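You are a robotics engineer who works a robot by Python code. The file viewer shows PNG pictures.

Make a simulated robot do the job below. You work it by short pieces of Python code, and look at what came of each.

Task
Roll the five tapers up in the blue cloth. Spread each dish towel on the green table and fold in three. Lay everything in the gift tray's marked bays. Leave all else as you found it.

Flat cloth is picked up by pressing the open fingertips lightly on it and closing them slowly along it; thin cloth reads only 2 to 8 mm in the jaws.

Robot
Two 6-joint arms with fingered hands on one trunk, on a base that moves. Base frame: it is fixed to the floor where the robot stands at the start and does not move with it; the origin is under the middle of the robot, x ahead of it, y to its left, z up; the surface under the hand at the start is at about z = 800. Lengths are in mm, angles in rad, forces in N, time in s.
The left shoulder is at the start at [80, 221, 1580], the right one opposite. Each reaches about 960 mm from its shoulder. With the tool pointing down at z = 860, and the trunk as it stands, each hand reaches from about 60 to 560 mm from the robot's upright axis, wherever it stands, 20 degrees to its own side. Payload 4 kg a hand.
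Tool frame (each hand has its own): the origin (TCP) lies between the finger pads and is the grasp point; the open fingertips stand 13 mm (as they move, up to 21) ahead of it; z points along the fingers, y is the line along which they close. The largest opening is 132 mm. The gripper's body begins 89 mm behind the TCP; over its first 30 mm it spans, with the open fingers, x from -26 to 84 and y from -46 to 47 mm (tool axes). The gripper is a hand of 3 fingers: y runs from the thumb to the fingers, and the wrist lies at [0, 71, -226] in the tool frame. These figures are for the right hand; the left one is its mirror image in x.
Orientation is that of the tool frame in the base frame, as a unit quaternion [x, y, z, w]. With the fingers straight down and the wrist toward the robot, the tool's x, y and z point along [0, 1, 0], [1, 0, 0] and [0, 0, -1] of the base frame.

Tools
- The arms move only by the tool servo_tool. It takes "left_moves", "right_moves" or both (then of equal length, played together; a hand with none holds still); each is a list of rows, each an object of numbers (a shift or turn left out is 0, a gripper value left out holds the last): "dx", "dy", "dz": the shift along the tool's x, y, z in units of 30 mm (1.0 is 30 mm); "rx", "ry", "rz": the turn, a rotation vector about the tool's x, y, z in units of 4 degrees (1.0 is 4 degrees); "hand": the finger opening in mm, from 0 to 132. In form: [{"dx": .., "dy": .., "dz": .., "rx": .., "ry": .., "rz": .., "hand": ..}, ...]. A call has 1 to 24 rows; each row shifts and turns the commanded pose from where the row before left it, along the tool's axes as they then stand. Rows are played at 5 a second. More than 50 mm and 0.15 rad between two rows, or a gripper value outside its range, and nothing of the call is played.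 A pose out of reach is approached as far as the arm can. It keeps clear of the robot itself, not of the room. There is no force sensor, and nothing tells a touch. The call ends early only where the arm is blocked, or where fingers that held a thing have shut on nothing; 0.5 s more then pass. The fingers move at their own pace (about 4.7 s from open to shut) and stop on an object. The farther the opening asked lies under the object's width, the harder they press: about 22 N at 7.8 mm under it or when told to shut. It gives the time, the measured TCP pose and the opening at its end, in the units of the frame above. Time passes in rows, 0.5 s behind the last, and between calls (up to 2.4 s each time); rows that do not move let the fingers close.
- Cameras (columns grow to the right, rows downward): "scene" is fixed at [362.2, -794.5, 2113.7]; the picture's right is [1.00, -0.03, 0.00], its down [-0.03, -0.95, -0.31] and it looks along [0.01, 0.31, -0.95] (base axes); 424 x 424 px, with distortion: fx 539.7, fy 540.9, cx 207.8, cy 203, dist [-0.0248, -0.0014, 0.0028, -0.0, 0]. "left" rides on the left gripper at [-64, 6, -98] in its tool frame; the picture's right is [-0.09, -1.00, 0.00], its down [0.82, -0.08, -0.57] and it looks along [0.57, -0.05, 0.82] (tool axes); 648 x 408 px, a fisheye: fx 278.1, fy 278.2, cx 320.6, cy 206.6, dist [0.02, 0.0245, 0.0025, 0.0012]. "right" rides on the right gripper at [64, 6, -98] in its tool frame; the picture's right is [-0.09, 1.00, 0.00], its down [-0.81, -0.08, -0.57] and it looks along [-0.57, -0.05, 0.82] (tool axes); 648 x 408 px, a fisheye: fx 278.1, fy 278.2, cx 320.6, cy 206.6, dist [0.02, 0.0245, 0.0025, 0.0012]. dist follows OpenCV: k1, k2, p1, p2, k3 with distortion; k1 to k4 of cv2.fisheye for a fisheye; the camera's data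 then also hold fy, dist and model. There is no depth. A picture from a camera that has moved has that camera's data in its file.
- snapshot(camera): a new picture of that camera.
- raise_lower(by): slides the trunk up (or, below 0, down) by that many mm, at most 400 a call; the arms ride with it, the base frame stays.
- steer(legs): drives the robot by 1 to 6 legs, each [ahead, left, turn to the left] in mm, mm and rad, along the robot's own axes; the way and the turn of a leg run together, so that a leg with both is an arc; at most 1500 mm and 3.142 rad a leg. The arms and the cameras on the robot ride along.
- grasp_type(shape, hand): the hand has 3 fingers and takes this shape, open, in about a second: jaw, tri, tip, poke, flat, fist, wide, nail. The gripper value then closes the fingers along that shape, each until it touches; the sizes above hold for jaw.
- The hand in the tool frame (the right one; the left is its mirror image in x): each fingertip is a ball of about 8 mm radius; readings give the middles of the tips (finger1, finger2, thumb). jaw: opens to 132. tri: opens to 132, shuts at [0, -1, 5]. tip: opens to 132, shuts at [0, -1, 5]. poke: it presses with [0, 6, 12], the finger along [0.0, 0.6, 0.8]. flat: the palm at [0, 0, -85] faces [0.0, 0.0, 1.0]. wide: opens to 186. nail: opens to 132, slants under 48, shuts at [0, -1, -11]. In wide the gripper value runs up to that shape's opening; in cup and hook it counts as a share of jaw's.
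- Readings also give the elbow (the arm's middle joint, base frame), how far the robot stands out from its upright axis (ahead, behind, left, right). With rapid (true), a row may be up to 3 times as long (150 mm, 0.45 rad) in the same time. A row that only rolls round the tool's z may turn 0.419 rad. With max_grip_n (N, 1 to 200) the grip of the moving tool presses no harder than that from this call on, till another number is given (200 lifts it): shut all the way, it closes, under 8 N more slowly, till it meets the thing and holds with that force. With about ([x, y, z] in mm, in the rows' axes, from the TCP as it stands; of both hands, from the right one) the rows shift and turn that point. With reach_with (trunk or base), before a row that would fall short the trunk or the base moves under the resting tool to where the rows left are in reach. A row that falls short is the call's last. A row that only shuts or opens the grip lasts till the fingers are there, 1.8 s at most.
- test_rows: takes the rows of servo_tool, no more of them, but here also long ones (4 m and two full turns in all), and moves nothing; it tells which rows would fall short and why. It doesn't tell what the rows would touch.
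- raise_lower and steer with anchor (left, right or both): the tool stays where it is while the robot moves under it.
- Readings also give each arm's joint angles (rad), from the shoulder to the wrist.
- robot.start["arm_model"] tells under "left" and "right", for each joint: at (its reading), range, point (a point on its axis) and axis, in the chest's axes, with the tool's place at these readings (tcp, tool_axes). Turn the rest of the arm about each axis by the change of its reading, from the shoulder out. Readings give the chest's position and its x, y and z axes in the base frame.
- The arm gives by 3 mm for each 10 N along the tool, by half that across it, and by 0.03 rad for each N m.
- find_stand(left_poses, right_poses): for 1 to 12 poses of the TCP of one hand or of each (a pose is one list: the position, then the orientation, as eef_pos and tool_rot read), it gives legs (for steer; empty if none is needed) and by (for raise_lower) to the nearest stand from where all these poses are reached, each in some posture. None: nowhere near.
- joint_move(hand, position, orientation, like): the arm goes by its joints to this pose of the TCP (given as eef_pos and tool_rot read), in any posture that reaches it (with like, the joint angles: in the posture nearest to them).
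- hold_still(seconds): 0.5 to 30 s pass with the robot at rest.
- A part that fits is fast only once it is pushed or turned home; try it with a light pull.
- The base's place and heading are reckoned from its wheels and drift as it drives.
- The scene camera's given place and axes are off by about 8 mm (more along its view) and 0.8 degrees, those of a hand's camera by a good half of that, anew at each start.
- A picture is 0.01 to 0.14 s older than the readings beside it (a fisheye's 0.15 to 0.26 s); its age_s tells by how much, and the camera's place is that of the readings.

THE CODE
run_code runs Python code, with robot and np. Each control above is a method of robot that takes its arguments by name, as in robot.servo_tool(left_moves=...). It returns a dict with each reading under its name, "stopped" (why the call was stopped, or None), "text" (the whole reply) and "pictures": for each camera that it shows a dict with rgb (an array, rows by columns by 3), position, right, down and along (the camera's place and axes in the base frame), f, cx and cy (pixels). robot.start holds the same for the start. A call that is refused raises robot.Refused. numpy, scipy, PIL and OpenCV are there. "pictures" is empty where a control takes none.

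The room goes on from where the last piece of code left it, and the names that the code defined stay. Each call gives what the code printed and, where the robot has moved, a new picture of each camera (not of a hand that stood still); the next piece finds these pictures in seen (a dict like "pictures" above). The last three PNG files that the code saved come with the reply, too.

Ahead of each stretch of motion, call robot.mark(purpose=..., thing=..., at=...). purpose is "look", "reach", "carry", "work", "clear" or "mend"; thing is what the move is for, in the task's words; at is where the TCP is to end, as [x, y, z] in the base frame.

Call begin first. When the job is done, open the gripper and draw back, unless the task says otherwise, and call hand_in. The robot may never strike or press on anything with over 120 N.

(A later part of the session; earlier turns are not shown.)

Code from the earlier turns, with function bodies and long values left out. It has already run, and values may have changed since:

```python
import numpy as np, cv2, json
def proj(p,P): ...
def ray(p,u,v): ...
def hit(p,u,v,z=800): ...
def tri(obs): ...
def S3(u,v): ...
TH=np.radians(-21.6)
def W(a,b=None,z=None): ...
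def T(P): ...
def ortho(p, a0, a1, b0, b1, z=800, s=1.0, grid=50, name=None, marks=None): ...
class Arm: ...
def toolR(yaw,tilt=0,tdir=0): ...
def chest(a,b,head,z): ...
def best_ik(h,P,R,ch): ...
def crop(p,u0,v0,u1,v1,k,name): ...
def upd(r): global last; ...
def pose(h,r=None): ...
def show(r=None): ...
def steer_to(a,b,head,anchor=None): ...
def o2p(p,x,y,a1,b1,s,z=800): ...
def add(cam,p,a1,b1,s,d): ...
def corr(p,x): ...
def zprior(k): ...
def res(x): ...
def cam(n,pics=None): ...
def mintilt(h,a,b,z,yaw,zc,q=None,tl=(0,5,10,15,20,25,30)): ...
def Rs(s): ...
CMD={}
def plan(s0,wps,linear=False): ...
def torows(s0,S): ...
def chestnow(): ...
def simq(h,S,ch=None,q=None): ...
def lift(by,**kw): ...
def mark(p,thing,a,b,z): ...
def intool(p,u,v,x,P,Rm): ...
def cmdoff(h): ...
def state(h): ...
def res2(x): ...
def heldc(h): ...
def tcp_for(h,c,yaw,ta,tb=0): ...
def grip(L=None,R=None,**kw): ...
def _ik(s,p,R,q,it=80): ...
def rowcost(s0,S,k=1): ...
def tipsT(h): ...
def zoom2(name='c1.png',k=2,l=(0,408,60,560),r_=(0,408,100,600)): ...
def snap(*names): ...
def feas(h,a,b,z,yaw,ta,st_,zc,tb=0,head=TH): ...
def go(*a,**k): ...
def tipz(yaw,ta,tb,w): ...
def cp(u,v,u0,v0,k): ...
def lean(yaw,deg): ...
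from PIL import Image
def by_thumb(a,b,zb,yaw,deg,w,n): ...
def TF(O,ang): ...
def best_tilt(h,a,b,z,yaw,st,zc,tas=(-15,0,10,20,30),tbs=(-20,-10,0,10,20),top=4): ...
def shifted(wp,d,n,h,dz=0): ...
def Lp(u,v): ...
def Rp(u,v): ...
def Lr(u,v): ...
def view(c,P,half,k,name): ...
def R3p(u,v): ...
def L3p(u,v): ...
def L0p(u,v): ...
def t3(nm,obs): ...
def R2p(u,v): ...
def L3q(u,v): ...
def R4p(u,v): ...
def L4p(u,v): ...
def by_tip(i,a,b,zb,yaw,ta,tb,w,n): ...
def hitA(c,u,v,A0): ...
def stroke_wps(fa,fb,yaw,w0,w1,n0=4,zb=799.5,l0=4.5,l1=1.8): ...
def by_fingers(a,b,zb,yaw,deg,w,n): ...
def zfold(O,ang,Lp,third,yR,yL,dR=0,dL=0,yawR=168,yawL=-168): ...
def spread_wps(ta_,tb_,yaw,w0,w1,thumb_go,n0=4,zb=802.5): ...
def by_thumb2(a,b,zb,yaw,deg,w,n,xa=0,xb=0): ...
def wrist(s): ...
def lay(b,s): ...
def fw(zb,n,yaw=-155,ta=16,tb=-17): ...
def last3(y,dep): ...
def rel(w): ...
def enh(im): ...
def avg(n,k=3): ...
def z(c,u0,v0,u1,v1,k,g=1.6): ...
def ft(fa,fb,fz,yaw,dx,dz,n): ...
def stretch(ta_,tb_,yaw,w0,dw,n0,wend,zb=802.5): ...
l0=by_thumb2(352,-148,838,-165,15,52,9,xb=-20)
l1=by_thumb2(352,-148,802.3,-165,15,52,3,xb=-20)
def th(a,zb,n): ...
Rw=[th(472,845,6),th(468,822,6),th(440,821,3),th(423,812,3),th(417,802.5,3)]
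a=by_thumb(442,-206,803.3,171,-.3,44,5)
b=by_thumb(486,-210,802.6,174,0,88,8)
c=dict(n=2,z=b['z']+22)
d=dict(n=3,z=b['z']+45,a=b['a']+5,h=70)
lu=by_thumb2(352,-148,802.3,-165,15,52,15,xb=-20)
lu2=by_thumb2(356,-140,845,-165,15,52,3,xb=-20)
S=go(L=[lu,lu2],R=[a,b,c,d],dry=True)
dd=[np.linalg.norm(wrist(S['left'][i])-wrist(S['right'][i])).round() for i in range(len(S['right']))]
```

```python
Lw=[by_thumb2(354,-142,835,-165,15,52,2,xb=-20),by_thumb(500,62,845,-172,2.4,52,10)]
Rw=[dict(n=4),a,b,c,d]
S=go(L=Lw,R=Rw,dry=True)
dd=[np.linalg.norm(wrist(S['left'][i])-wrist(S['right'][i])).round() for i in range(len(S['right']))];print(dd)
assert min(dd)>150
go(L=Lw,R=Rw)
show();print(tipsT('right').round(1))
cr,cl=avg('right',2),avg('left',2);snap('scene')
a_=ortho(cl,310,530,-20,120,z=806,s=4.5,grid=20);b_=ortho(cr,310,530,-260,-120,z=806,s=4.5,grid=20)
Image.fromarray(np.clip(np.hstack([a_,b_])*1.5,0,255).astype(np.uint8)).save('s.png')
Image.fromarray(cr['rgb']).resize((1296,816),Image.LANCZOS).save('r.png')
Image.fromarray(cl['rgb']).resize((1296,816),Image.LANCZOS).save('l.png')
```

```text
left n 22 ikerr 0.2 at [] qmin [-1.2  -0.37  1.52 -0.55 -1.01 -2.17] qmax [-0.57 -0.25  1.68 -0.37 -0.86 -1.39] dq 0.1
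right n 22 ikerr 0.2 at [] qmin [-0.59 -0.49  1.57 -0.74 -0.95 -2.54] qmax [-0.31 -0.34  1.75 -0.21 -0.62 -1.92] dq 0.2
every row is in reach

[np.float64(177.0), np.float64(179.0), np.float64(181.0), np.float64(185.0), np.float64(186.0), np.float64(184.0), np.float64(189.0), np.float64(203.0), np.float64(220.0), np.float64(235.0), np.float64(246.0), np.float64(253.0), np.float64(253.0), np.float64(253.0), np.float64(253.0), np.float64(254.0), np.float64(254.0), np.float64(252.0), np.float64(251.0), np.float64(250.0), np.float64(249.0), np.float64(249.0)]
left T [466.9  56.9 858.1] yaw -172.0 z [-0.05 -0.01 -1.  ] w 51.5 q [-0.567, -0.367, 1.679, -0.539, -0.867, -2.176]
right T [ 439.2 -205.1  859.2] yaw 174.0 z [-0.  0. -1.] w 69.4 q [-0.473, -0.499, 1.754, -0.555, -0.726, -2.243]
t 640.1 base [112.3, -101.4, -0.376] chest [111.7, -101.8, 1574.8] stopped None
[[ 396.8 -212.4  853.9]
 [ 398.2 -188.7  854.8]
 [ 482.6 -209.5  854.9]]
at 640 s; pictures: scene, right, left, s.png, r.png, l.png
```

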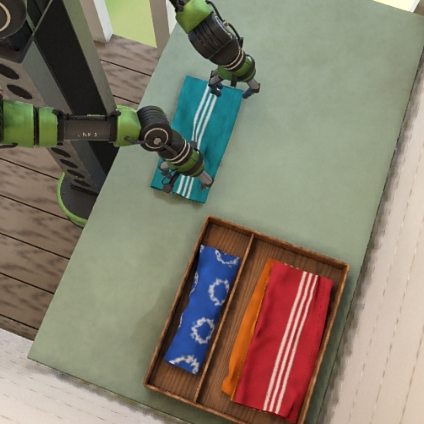

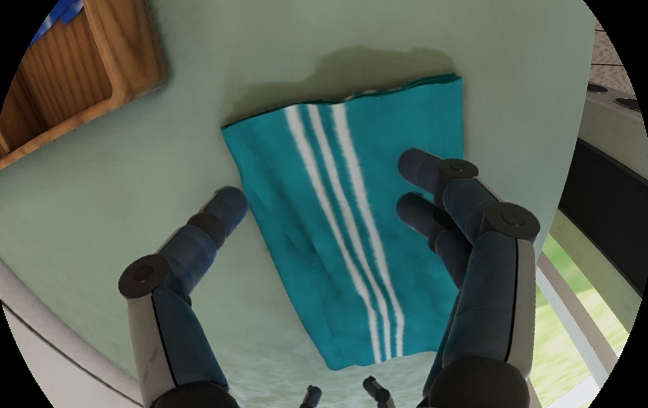

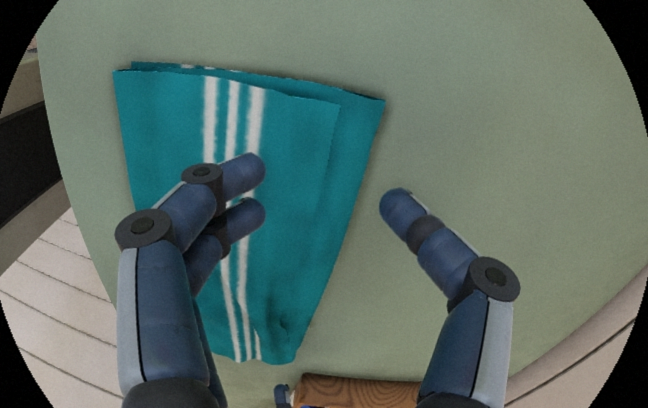

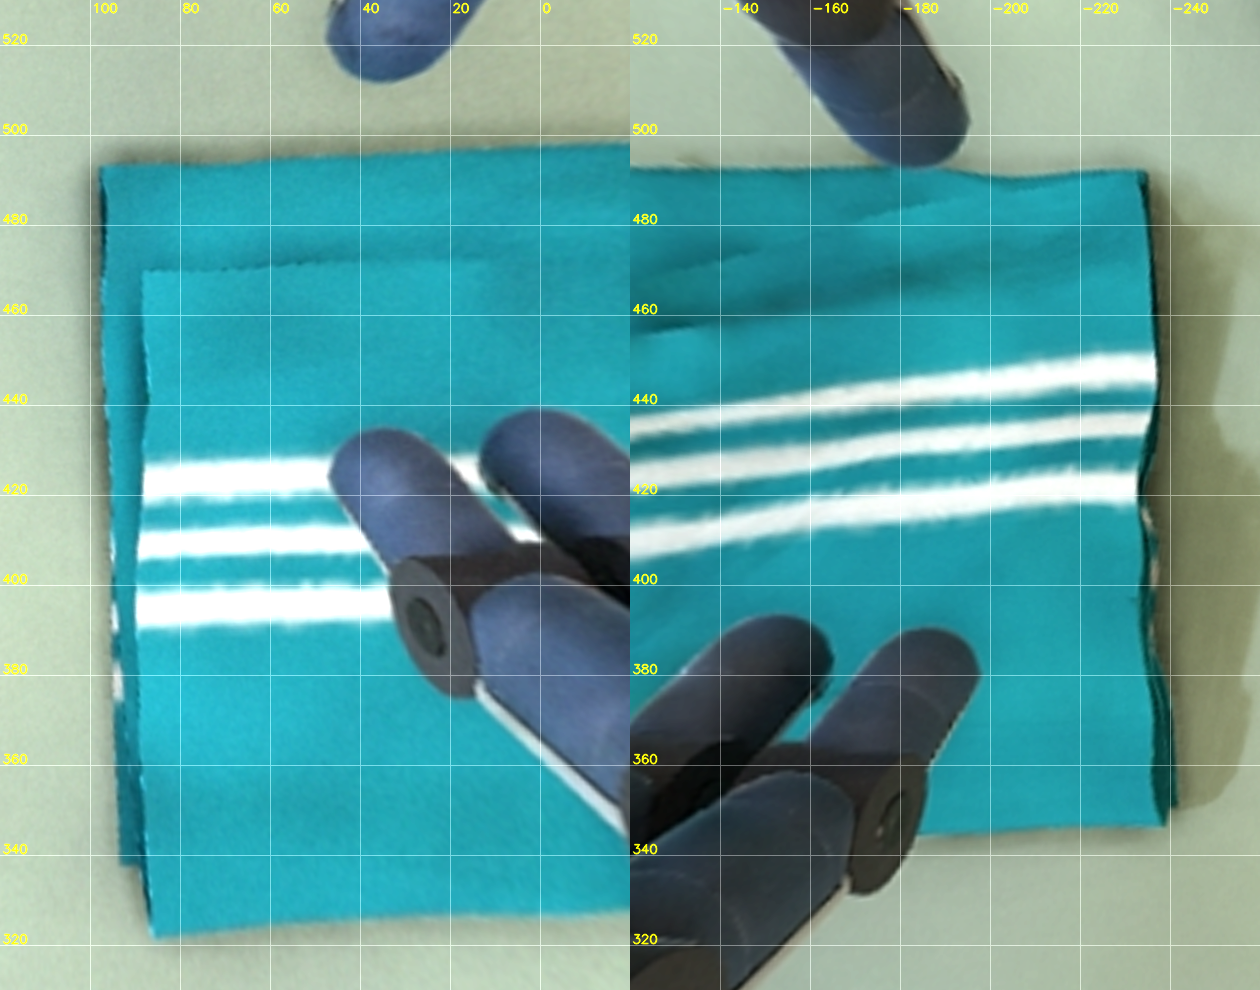

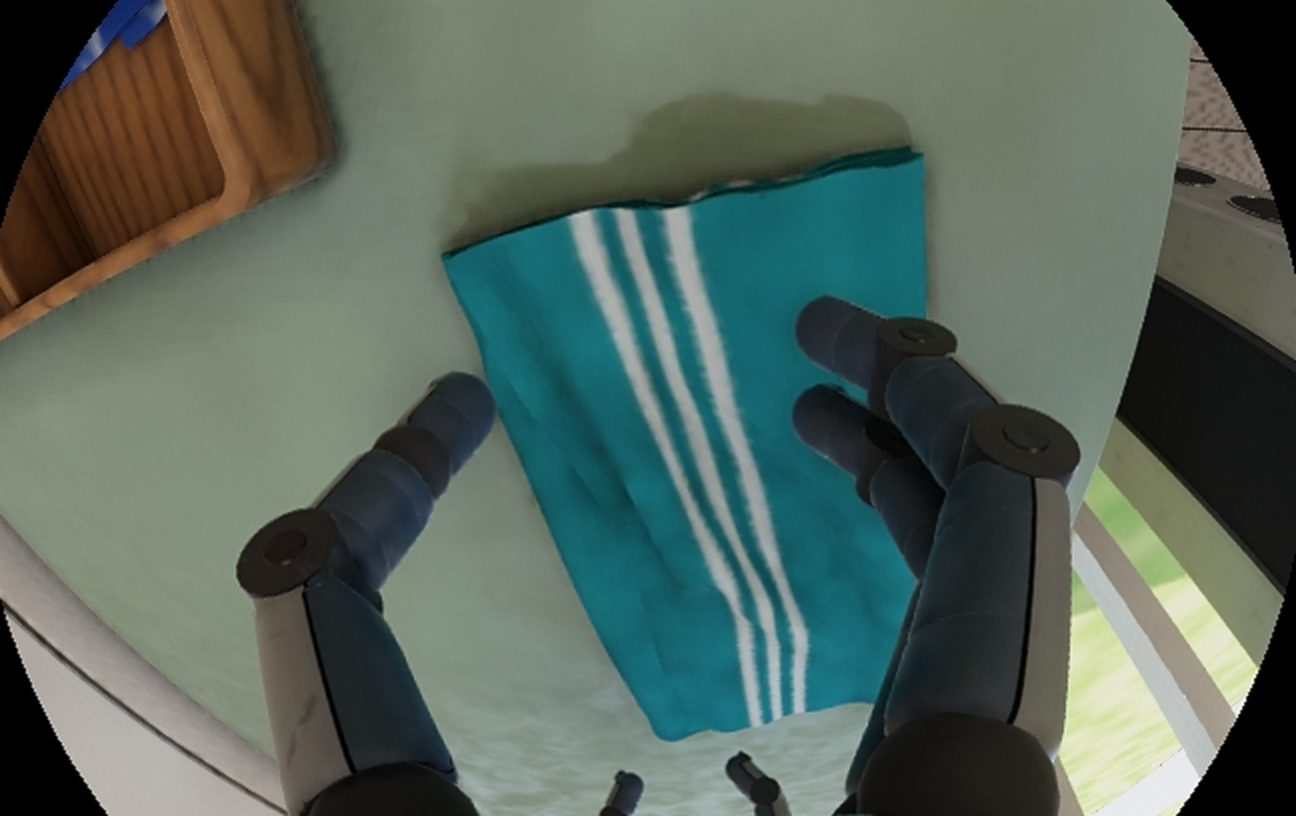

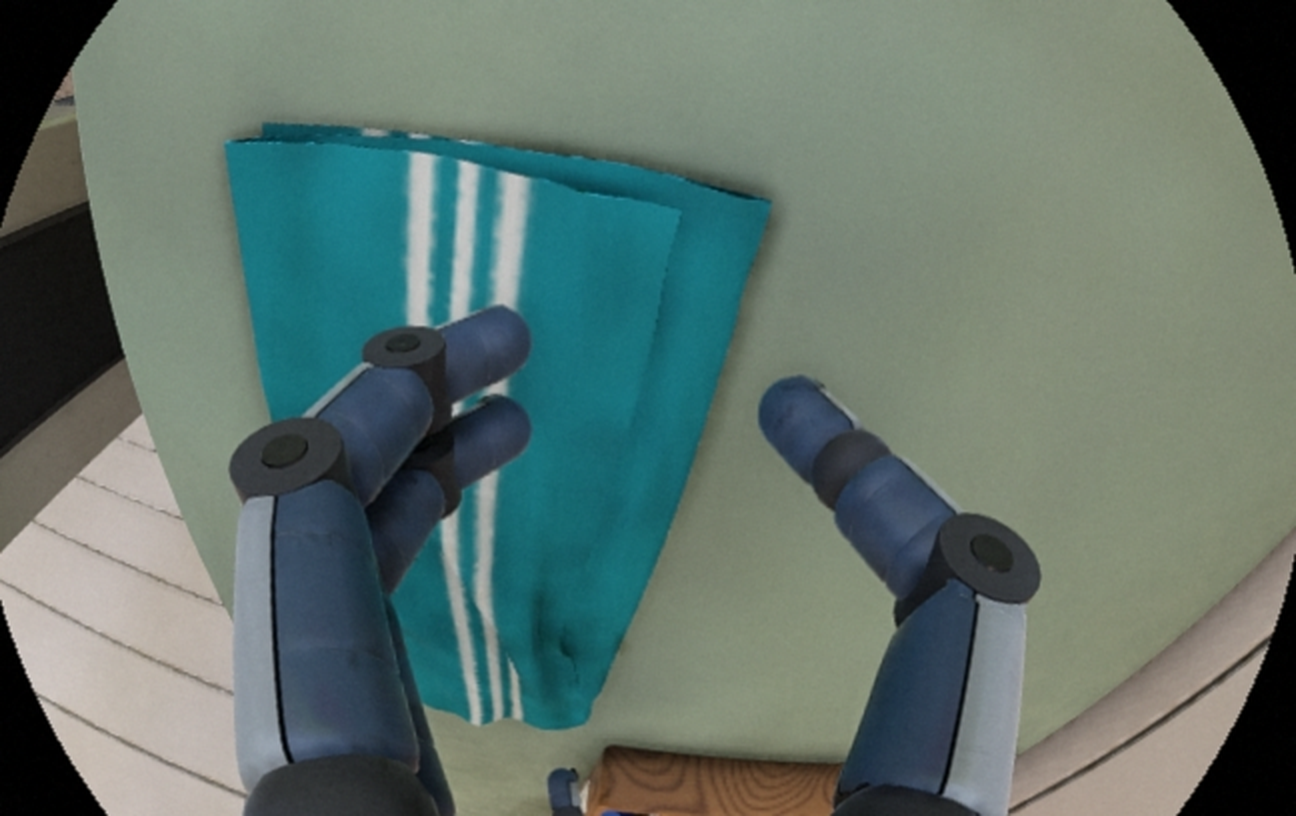

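```python
pL=by_thumb(503,62,798.5,-173,2.4,56,3);pR=by_thumb(501,-204,798.5,171,2.4,52,3)
hL=by_thumb(503,62,828,-173,2.4,56,4);hR=by_thumb(501,-204,828,171,2.4,52,4)
mark('reach','folded teal dish towel',pR['a'],pR['b'],pR['z'])
go(L=[hL,pL,shifted(pL,0,8,19,-.7)],R=[hR,pR,shifted(pR,0,8,19,-.7)])
show();snap('left','right')
a_=cv2.resize(seen['left']['rgb'][90:300,210:440],None,fx=3,fy=3,interpolation=cv2.INTER_CUBIC);b_=cv2.resize(seen['right']['rgb'][90:300,210:440],None,fx=3,fy=3,interpolation=cv2.INTER_CUBIC)
Image.fromarray(np.clip(np.hstack([a_,b_])*1.4,0,255).astype(np.uint8)).save('r.png')
```

```text
left T [468.7  56.7 814.4] yaw -173.0 z [-0.04 -0.   -1.  ] w 14.3 q [-0.565, -0.314, 1.499, -0.607, -0.747, -2.094]
right T [ 469.  -198.2  814.6] yaw 171.5 z [-0.04  0.01 -1.  ] w 13.3 q [-0.426, -0.356, 1.529, -0.562, -0.675, -2.211]
t 644.3 base [112.4, -101.4, -0.376] chest [110.8, -101.2, 1574.9] stopped None
at 644 s; pictures: scene, right, left, r.png
```

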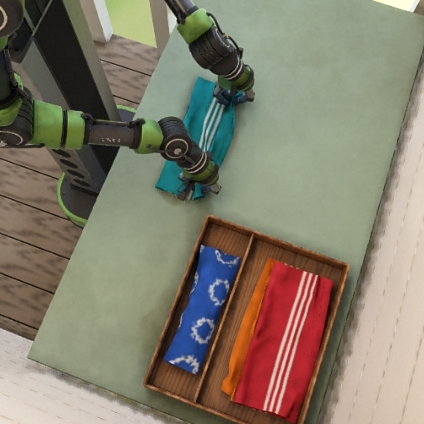

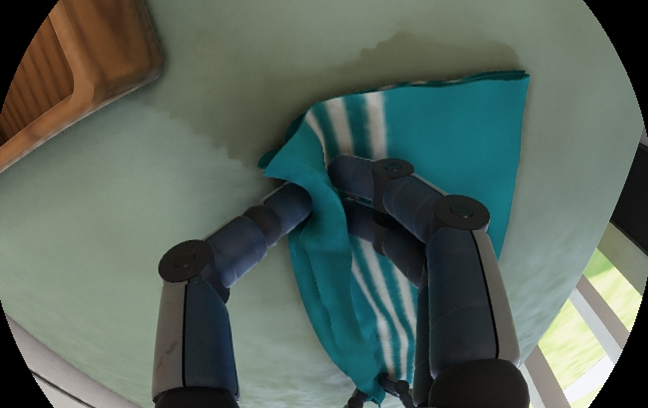

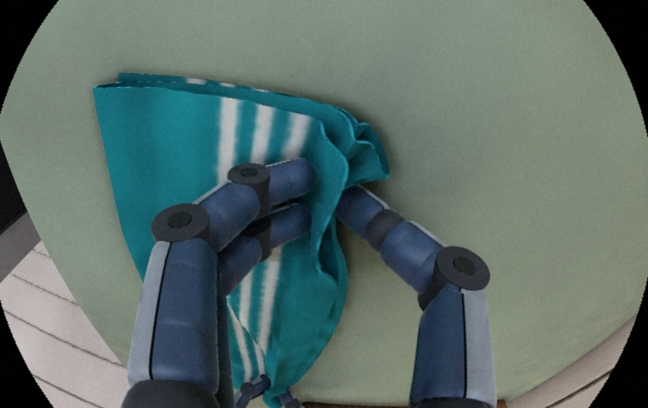

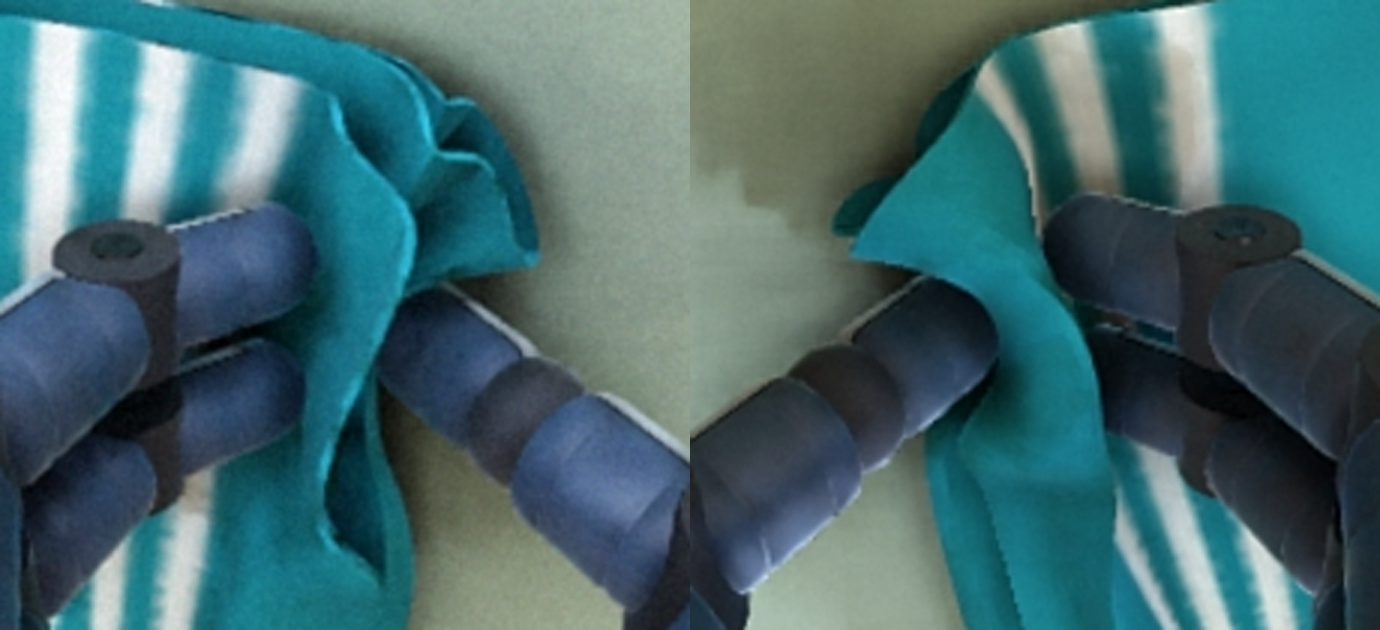

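```python
r=grip(L=0,R=0);print(r['left_gripper_width'],r['right_gripper_width'])
assert min(r['left_gripper_width'],r['right_gripper_width'])>3
mark('carry','folded teal dish towel',500,-200,1040)
go(L=[dict(n=2,a=462,z=850),dict(n=3,a=455,z=940),dict(n=4,a=500,z=1040,ta=0,tb=0)],R=[dict(n=2,a=462,z=850),dict(n=3,a=455,z=940),dict(n=4,a=500,z=1040,ta=0,tb=0)])
show();snap()
Image.fromarray(seen['right']['rgb']).resize((1296,816),Image.LANCZOS).save('r.png')
Image.fromarray(seen['left']['rgb']).resize((1296,816),Image.LANCZOS).save('l.png')
ortho(cam('scene'),480,920,-720,-220,z=826,s=2,name='s.png');
```

```text
12.5 11.4
left T [ 499.4   57.  1040.4] yaw -172.9 z [-0.  0. -1.] w 12.0 q [-0.524, -0.368, 2.21, -0.417, -1.276, -2.494]
right T [ 500.3 -198.8 1040.3] yaw 171.2 z [-0.  0. -1.] w 11.4 q [-0.387, -0.407, 2.236, -0.356, -1.234, -2.587]
t 647.7 base [112.3, -101.4, -0.376] chest [111.9, -101.8, 1574.8] stopped None
at 649 s; pictures: scene, right, left, r.png, l.png, s.png
```

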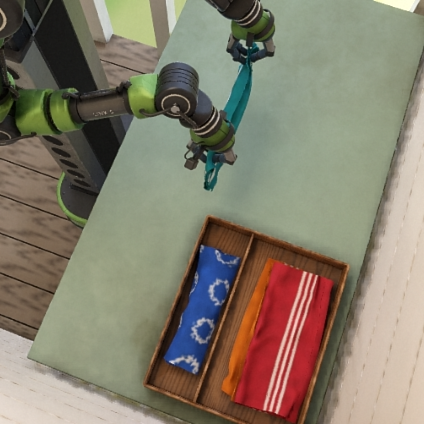

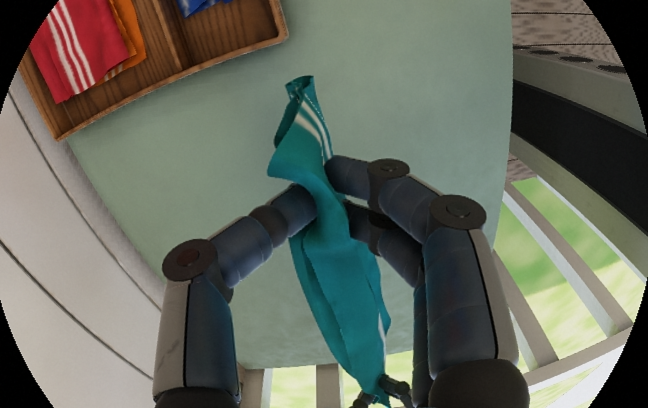

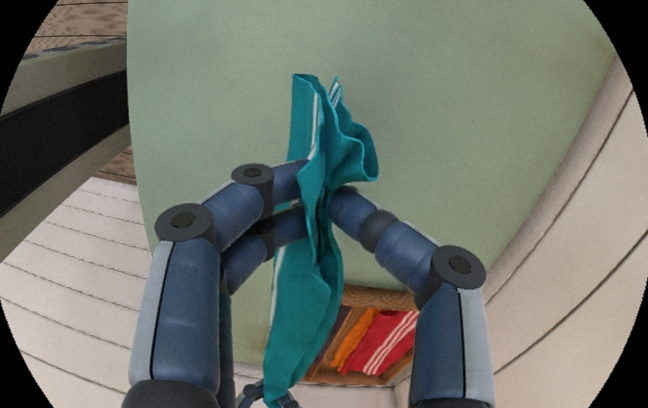

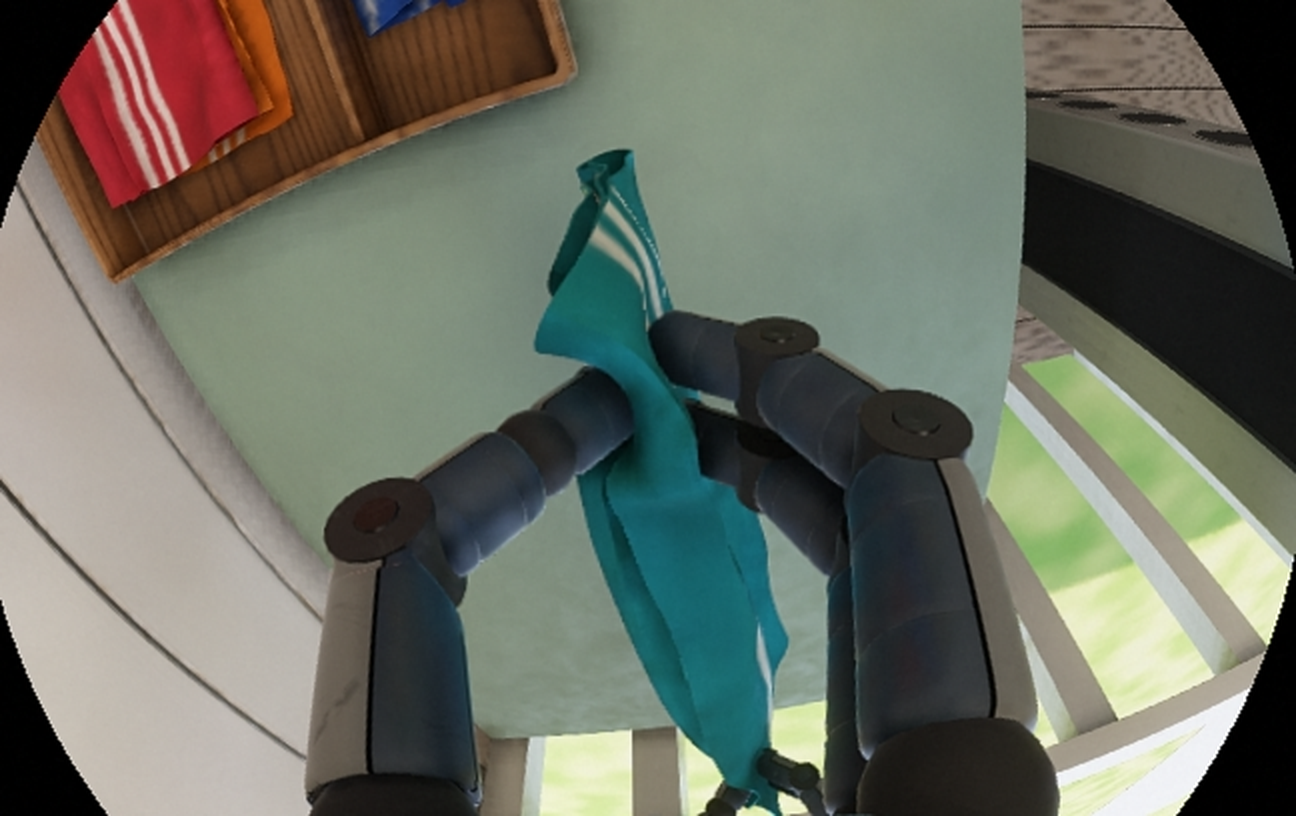

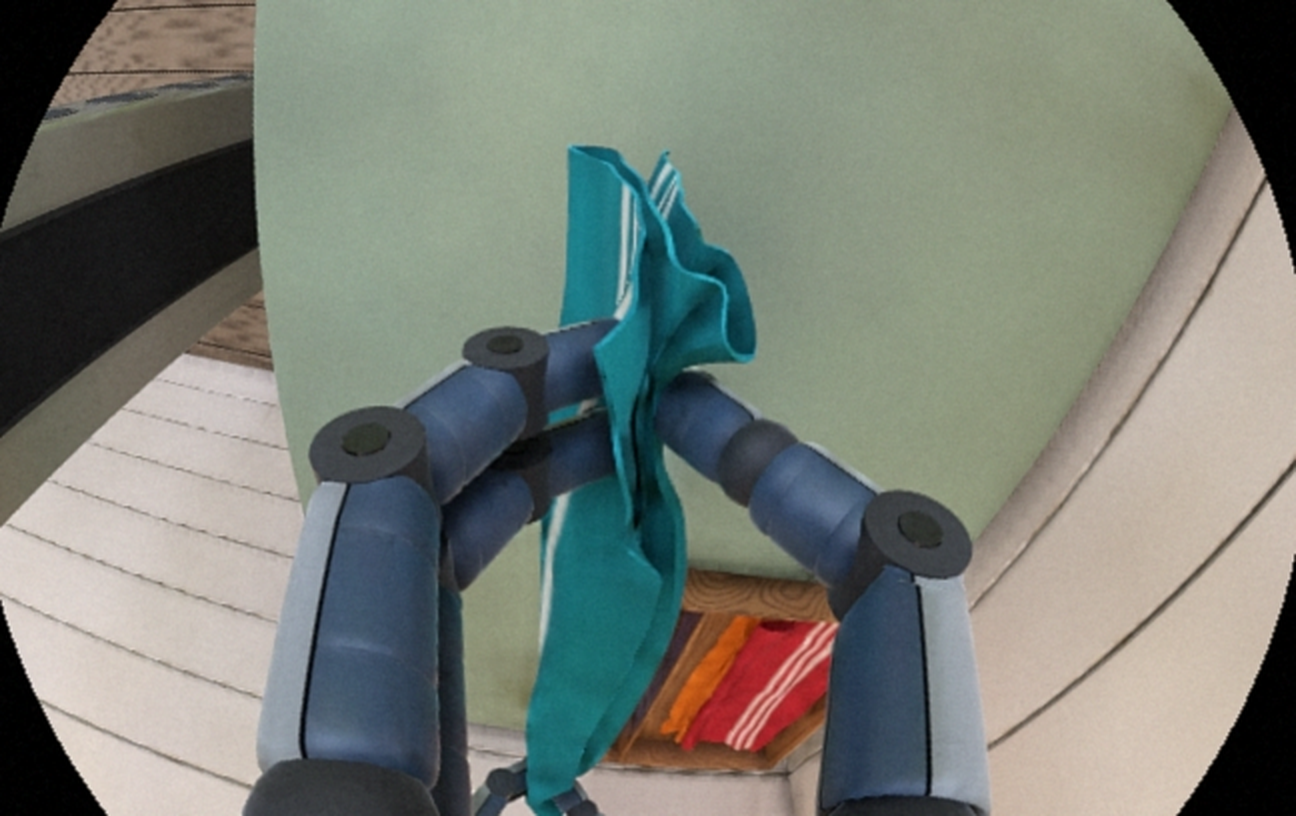

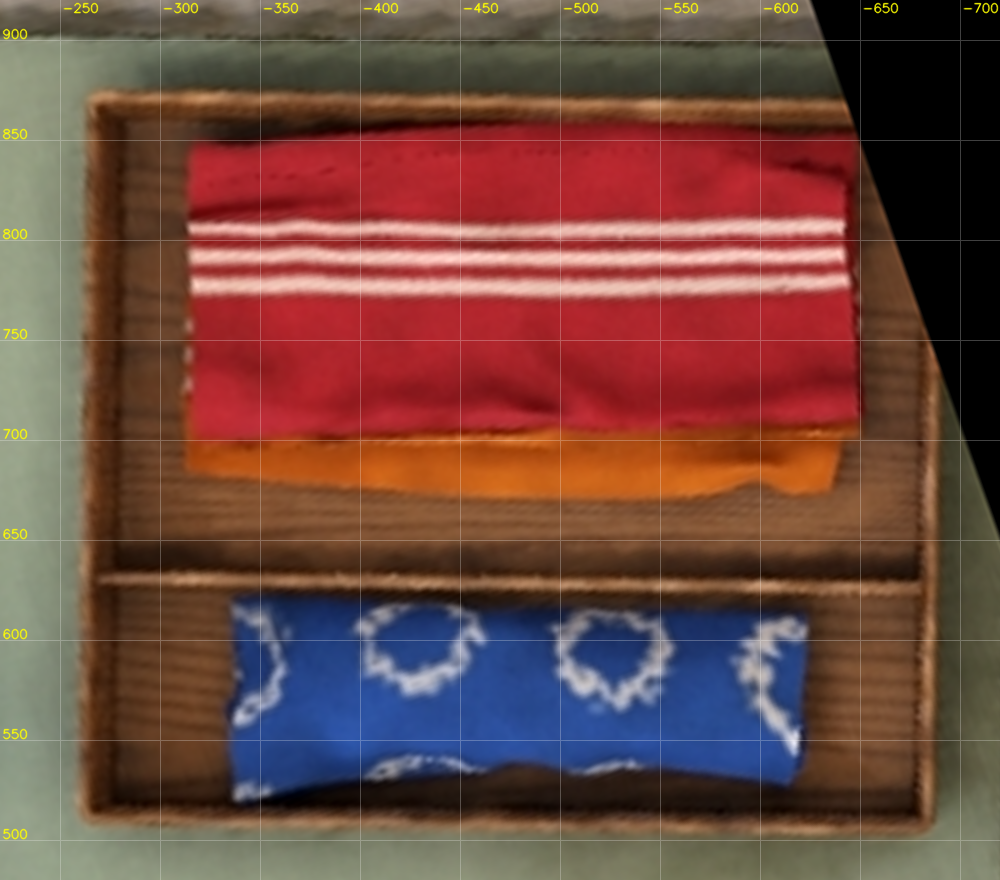

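```python
mark('carry','folded teal dish towel',797,-484,858)
steer_to(142,-345,TH);CMD.clear()
go(L=[dict(n=6,a=664,b=-356,z=1082,ta=8,tb=0,yaw=-170)],R=[dict(n=6,a=664,b=-612,z=1082,ta=8,tb=0,yaw=160)])
lift(-105);CMD.clear()
show();snap()
Image.fromarray(seen['right']['rgb']).resize((1296,816),Image.LANCZOS).save('r.png')
Image.fromarray(seen['left']['rgb']).resize((1296,816),Image.LANCZOS).save('l.png')
a_=ortho(cam('left'),600,900,-420,-250,z=828,s=3.3,grid=20);b_=ortho(cam('right'),600,900,-710,-540,z=828,s=3.3,grid=20)
Image.fromarray(np.hstack([a_,b_])).save('s.png')
```

```text
left T [ 665.2 -357.5  977.3] yaw -169.9 z [ 0.14  0.   -0.99] w 12.0 q [-0.609, 0.134, 1.808, -0.56, -1.316, -2.382]
right T [ 665.  -613.8  977. ] yaw 159.6 z [ 0.14  0.   -0.99] w 11.2 q [0.051, -0.056, 2.028, -0.202, -1.161, -2.822]
t 655.6 base [3.3, -377.3, -0.376] chest [2.8, -378.1, 1469.8] stopped None
at 656 s; pictures: scene, right, left, r.png, l.png, s.png
```

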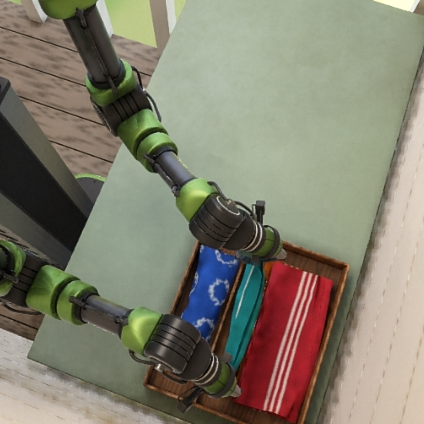

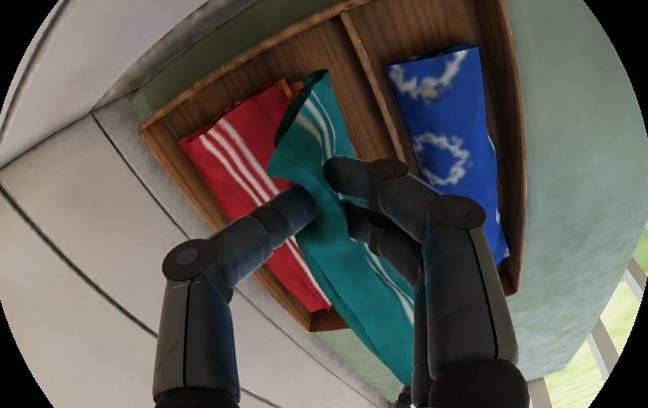

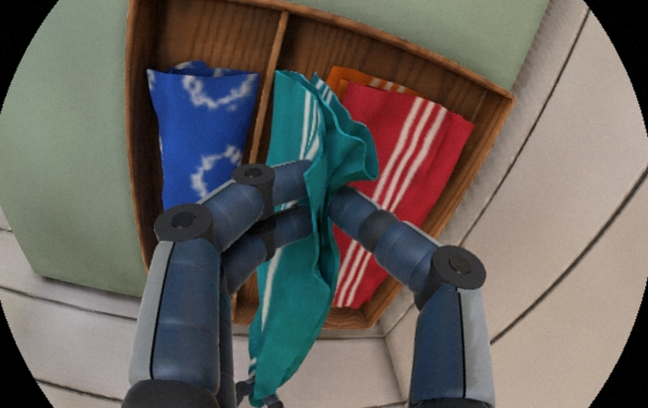

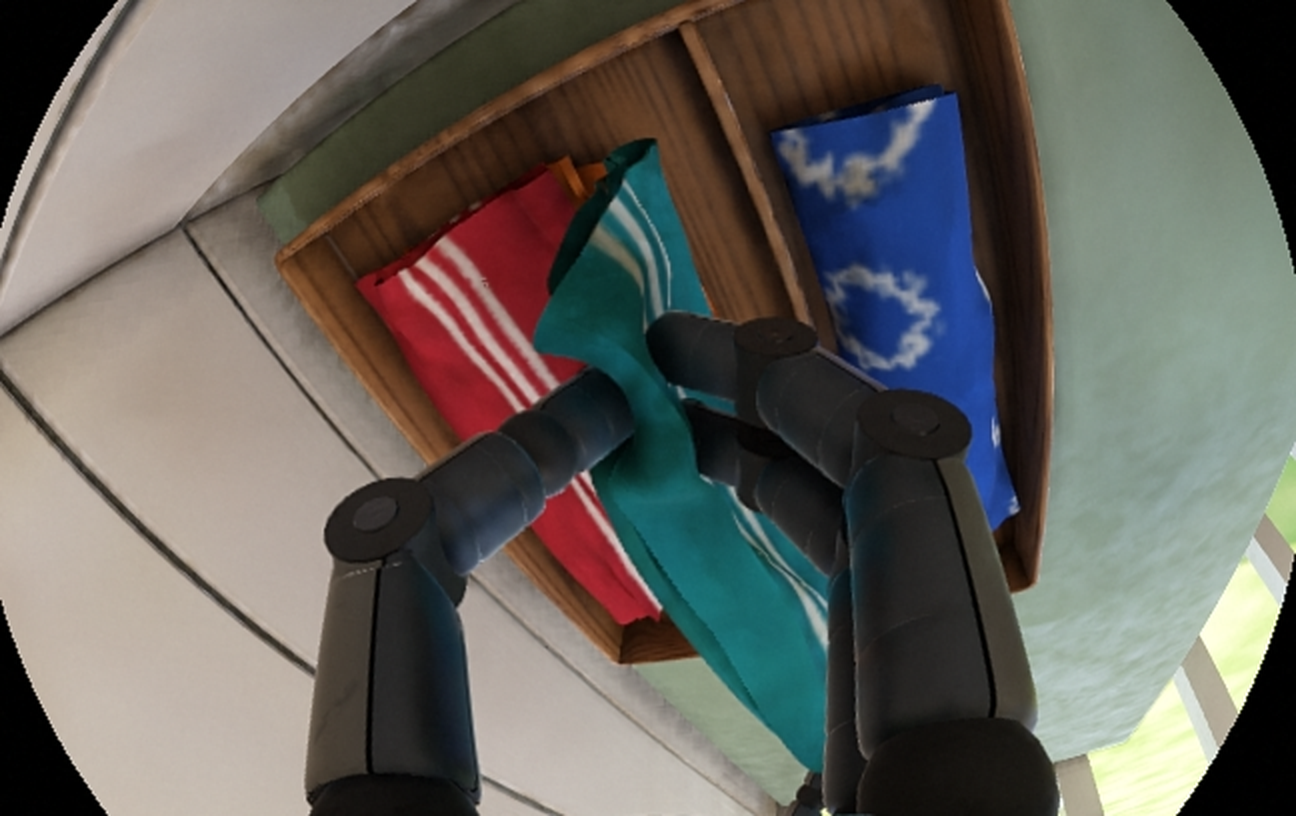

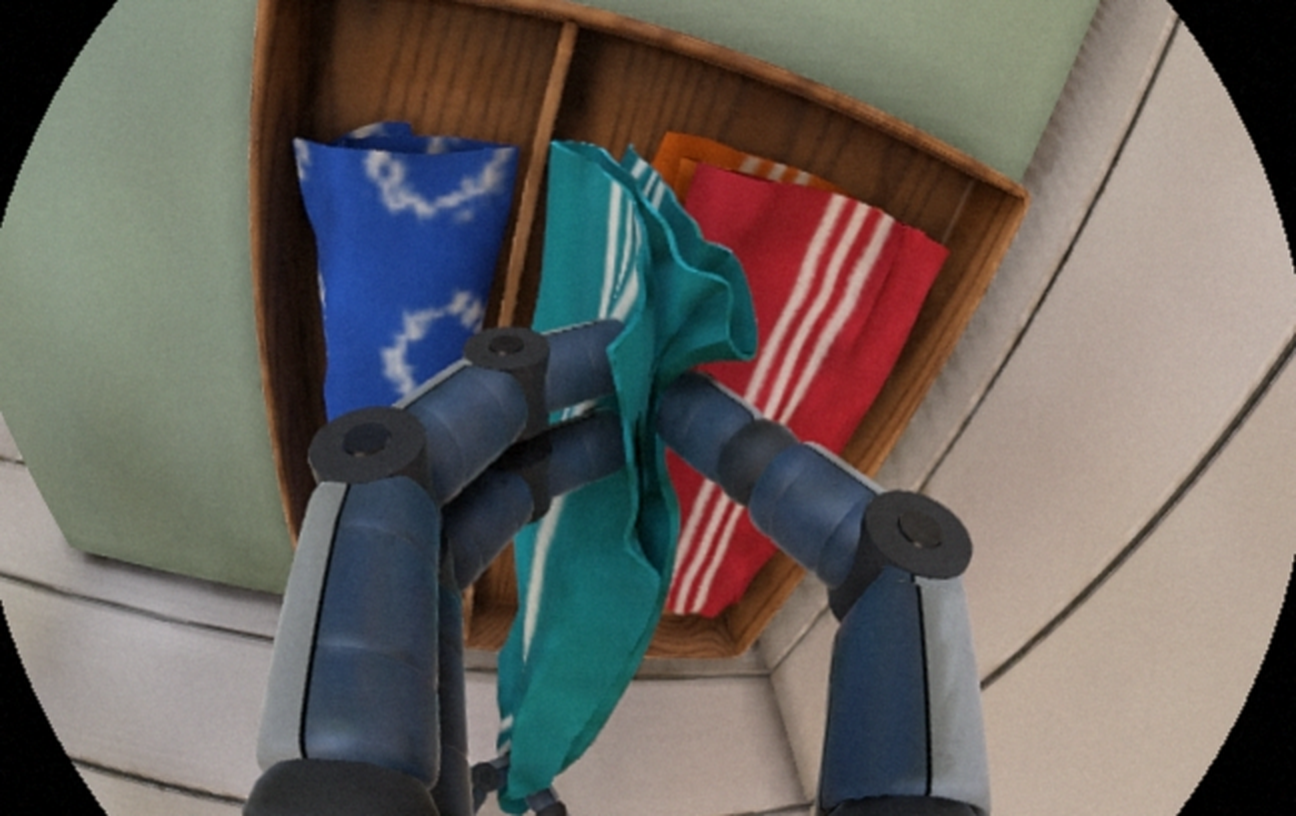

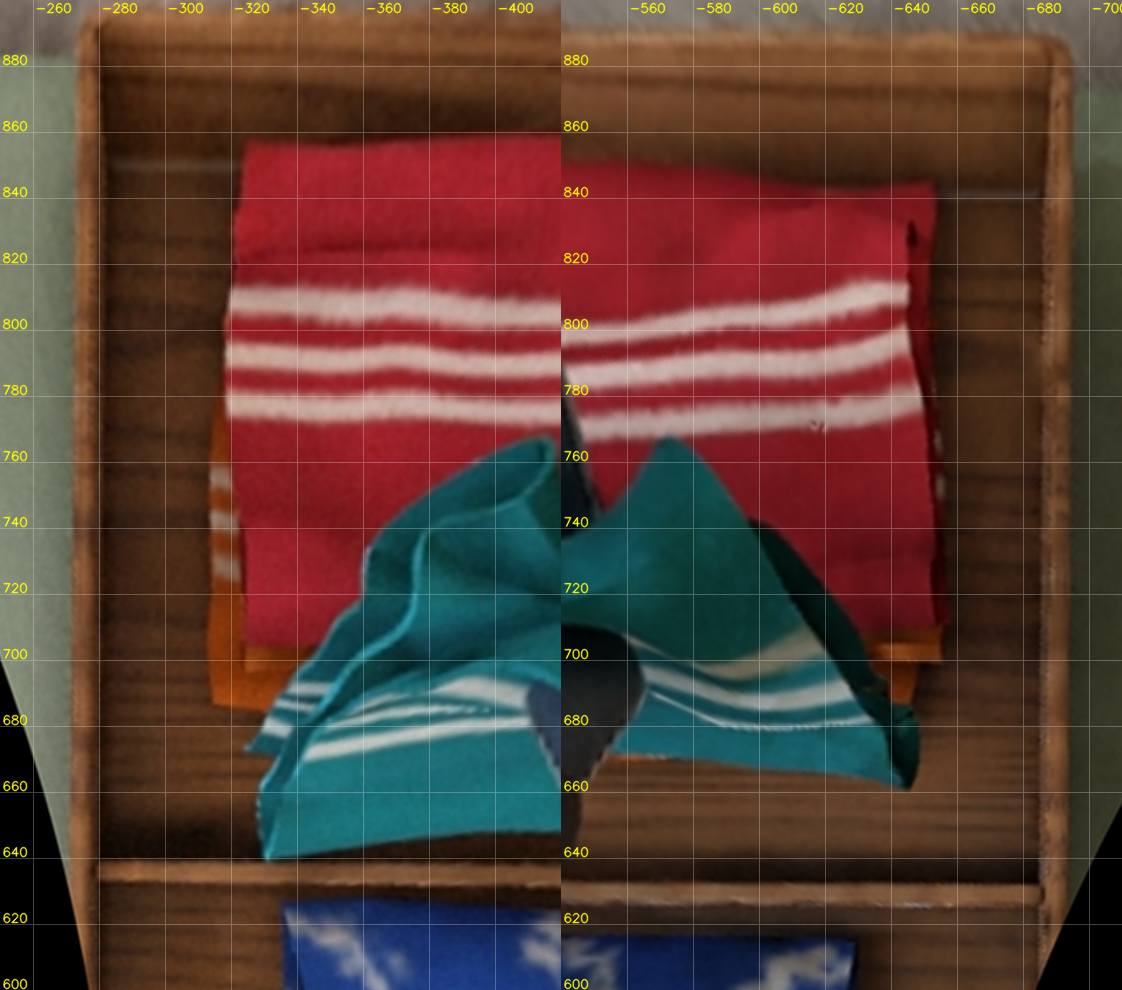

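```python
def sw(): return [dict(n=2,a=682,z=961),dict(n=2,a=713,z=932,ta=12),dict(n=3,a=755,z=896,ta=17),dict(n=3,a=797,z=859,ta=22)]
go(L=sw(),R=sw())
show();snap();print(tipsT('left').round(1),tipsT('right').round(1))
Image.fromarray(seen['right']['rgb']).resize((1296,816),Image.LANCZOS).save('r.png')
Image.fromarray(seen['left']['rgb']).resize((1296,816),Image.LANCZOS).save('l.png')
a_=ortho(cam('left'),600,900,-420,-250,z=834,s=3.3,grid=20);b_=ortho(cam('right'),600,900,-710,-540,z=834,s=3.3,grid=20)
Image.fromarray(np.hstack([a_,b_])).save('s.png')
```

```text
left T [ 797.4 -356.6  859.7] yaw -169.1 z [ 0.37  0.   -0.93] w 12.0 q [-0.511, 0.323, 1.115, -0.956, -0.705, -1.906]
right T [ 796.7 -611.3  859.6] yaw 158.6 z [ 0.37  0.   -0.93] w 11.2 q [0.037, 0.143, 1.368, -0.401, -0.49, -2.529]
t 659.2 base [3.3, -377.3, -0.376] chest [3.6, -378.4, 1469.8] stopped None
[[ 788.4 -346.4  852.7]
 [ 792.3 -370.6  854.8]
 [ 807.4 -354.8  861.9]] [[ 785.9 -619.9  852.2]
 [ 793.9 -596.7  856.1]
 [ 805.3 -614.   862.1]]
at 659 s; pictures: scene, right, left, r.png, l.png, s.png
```

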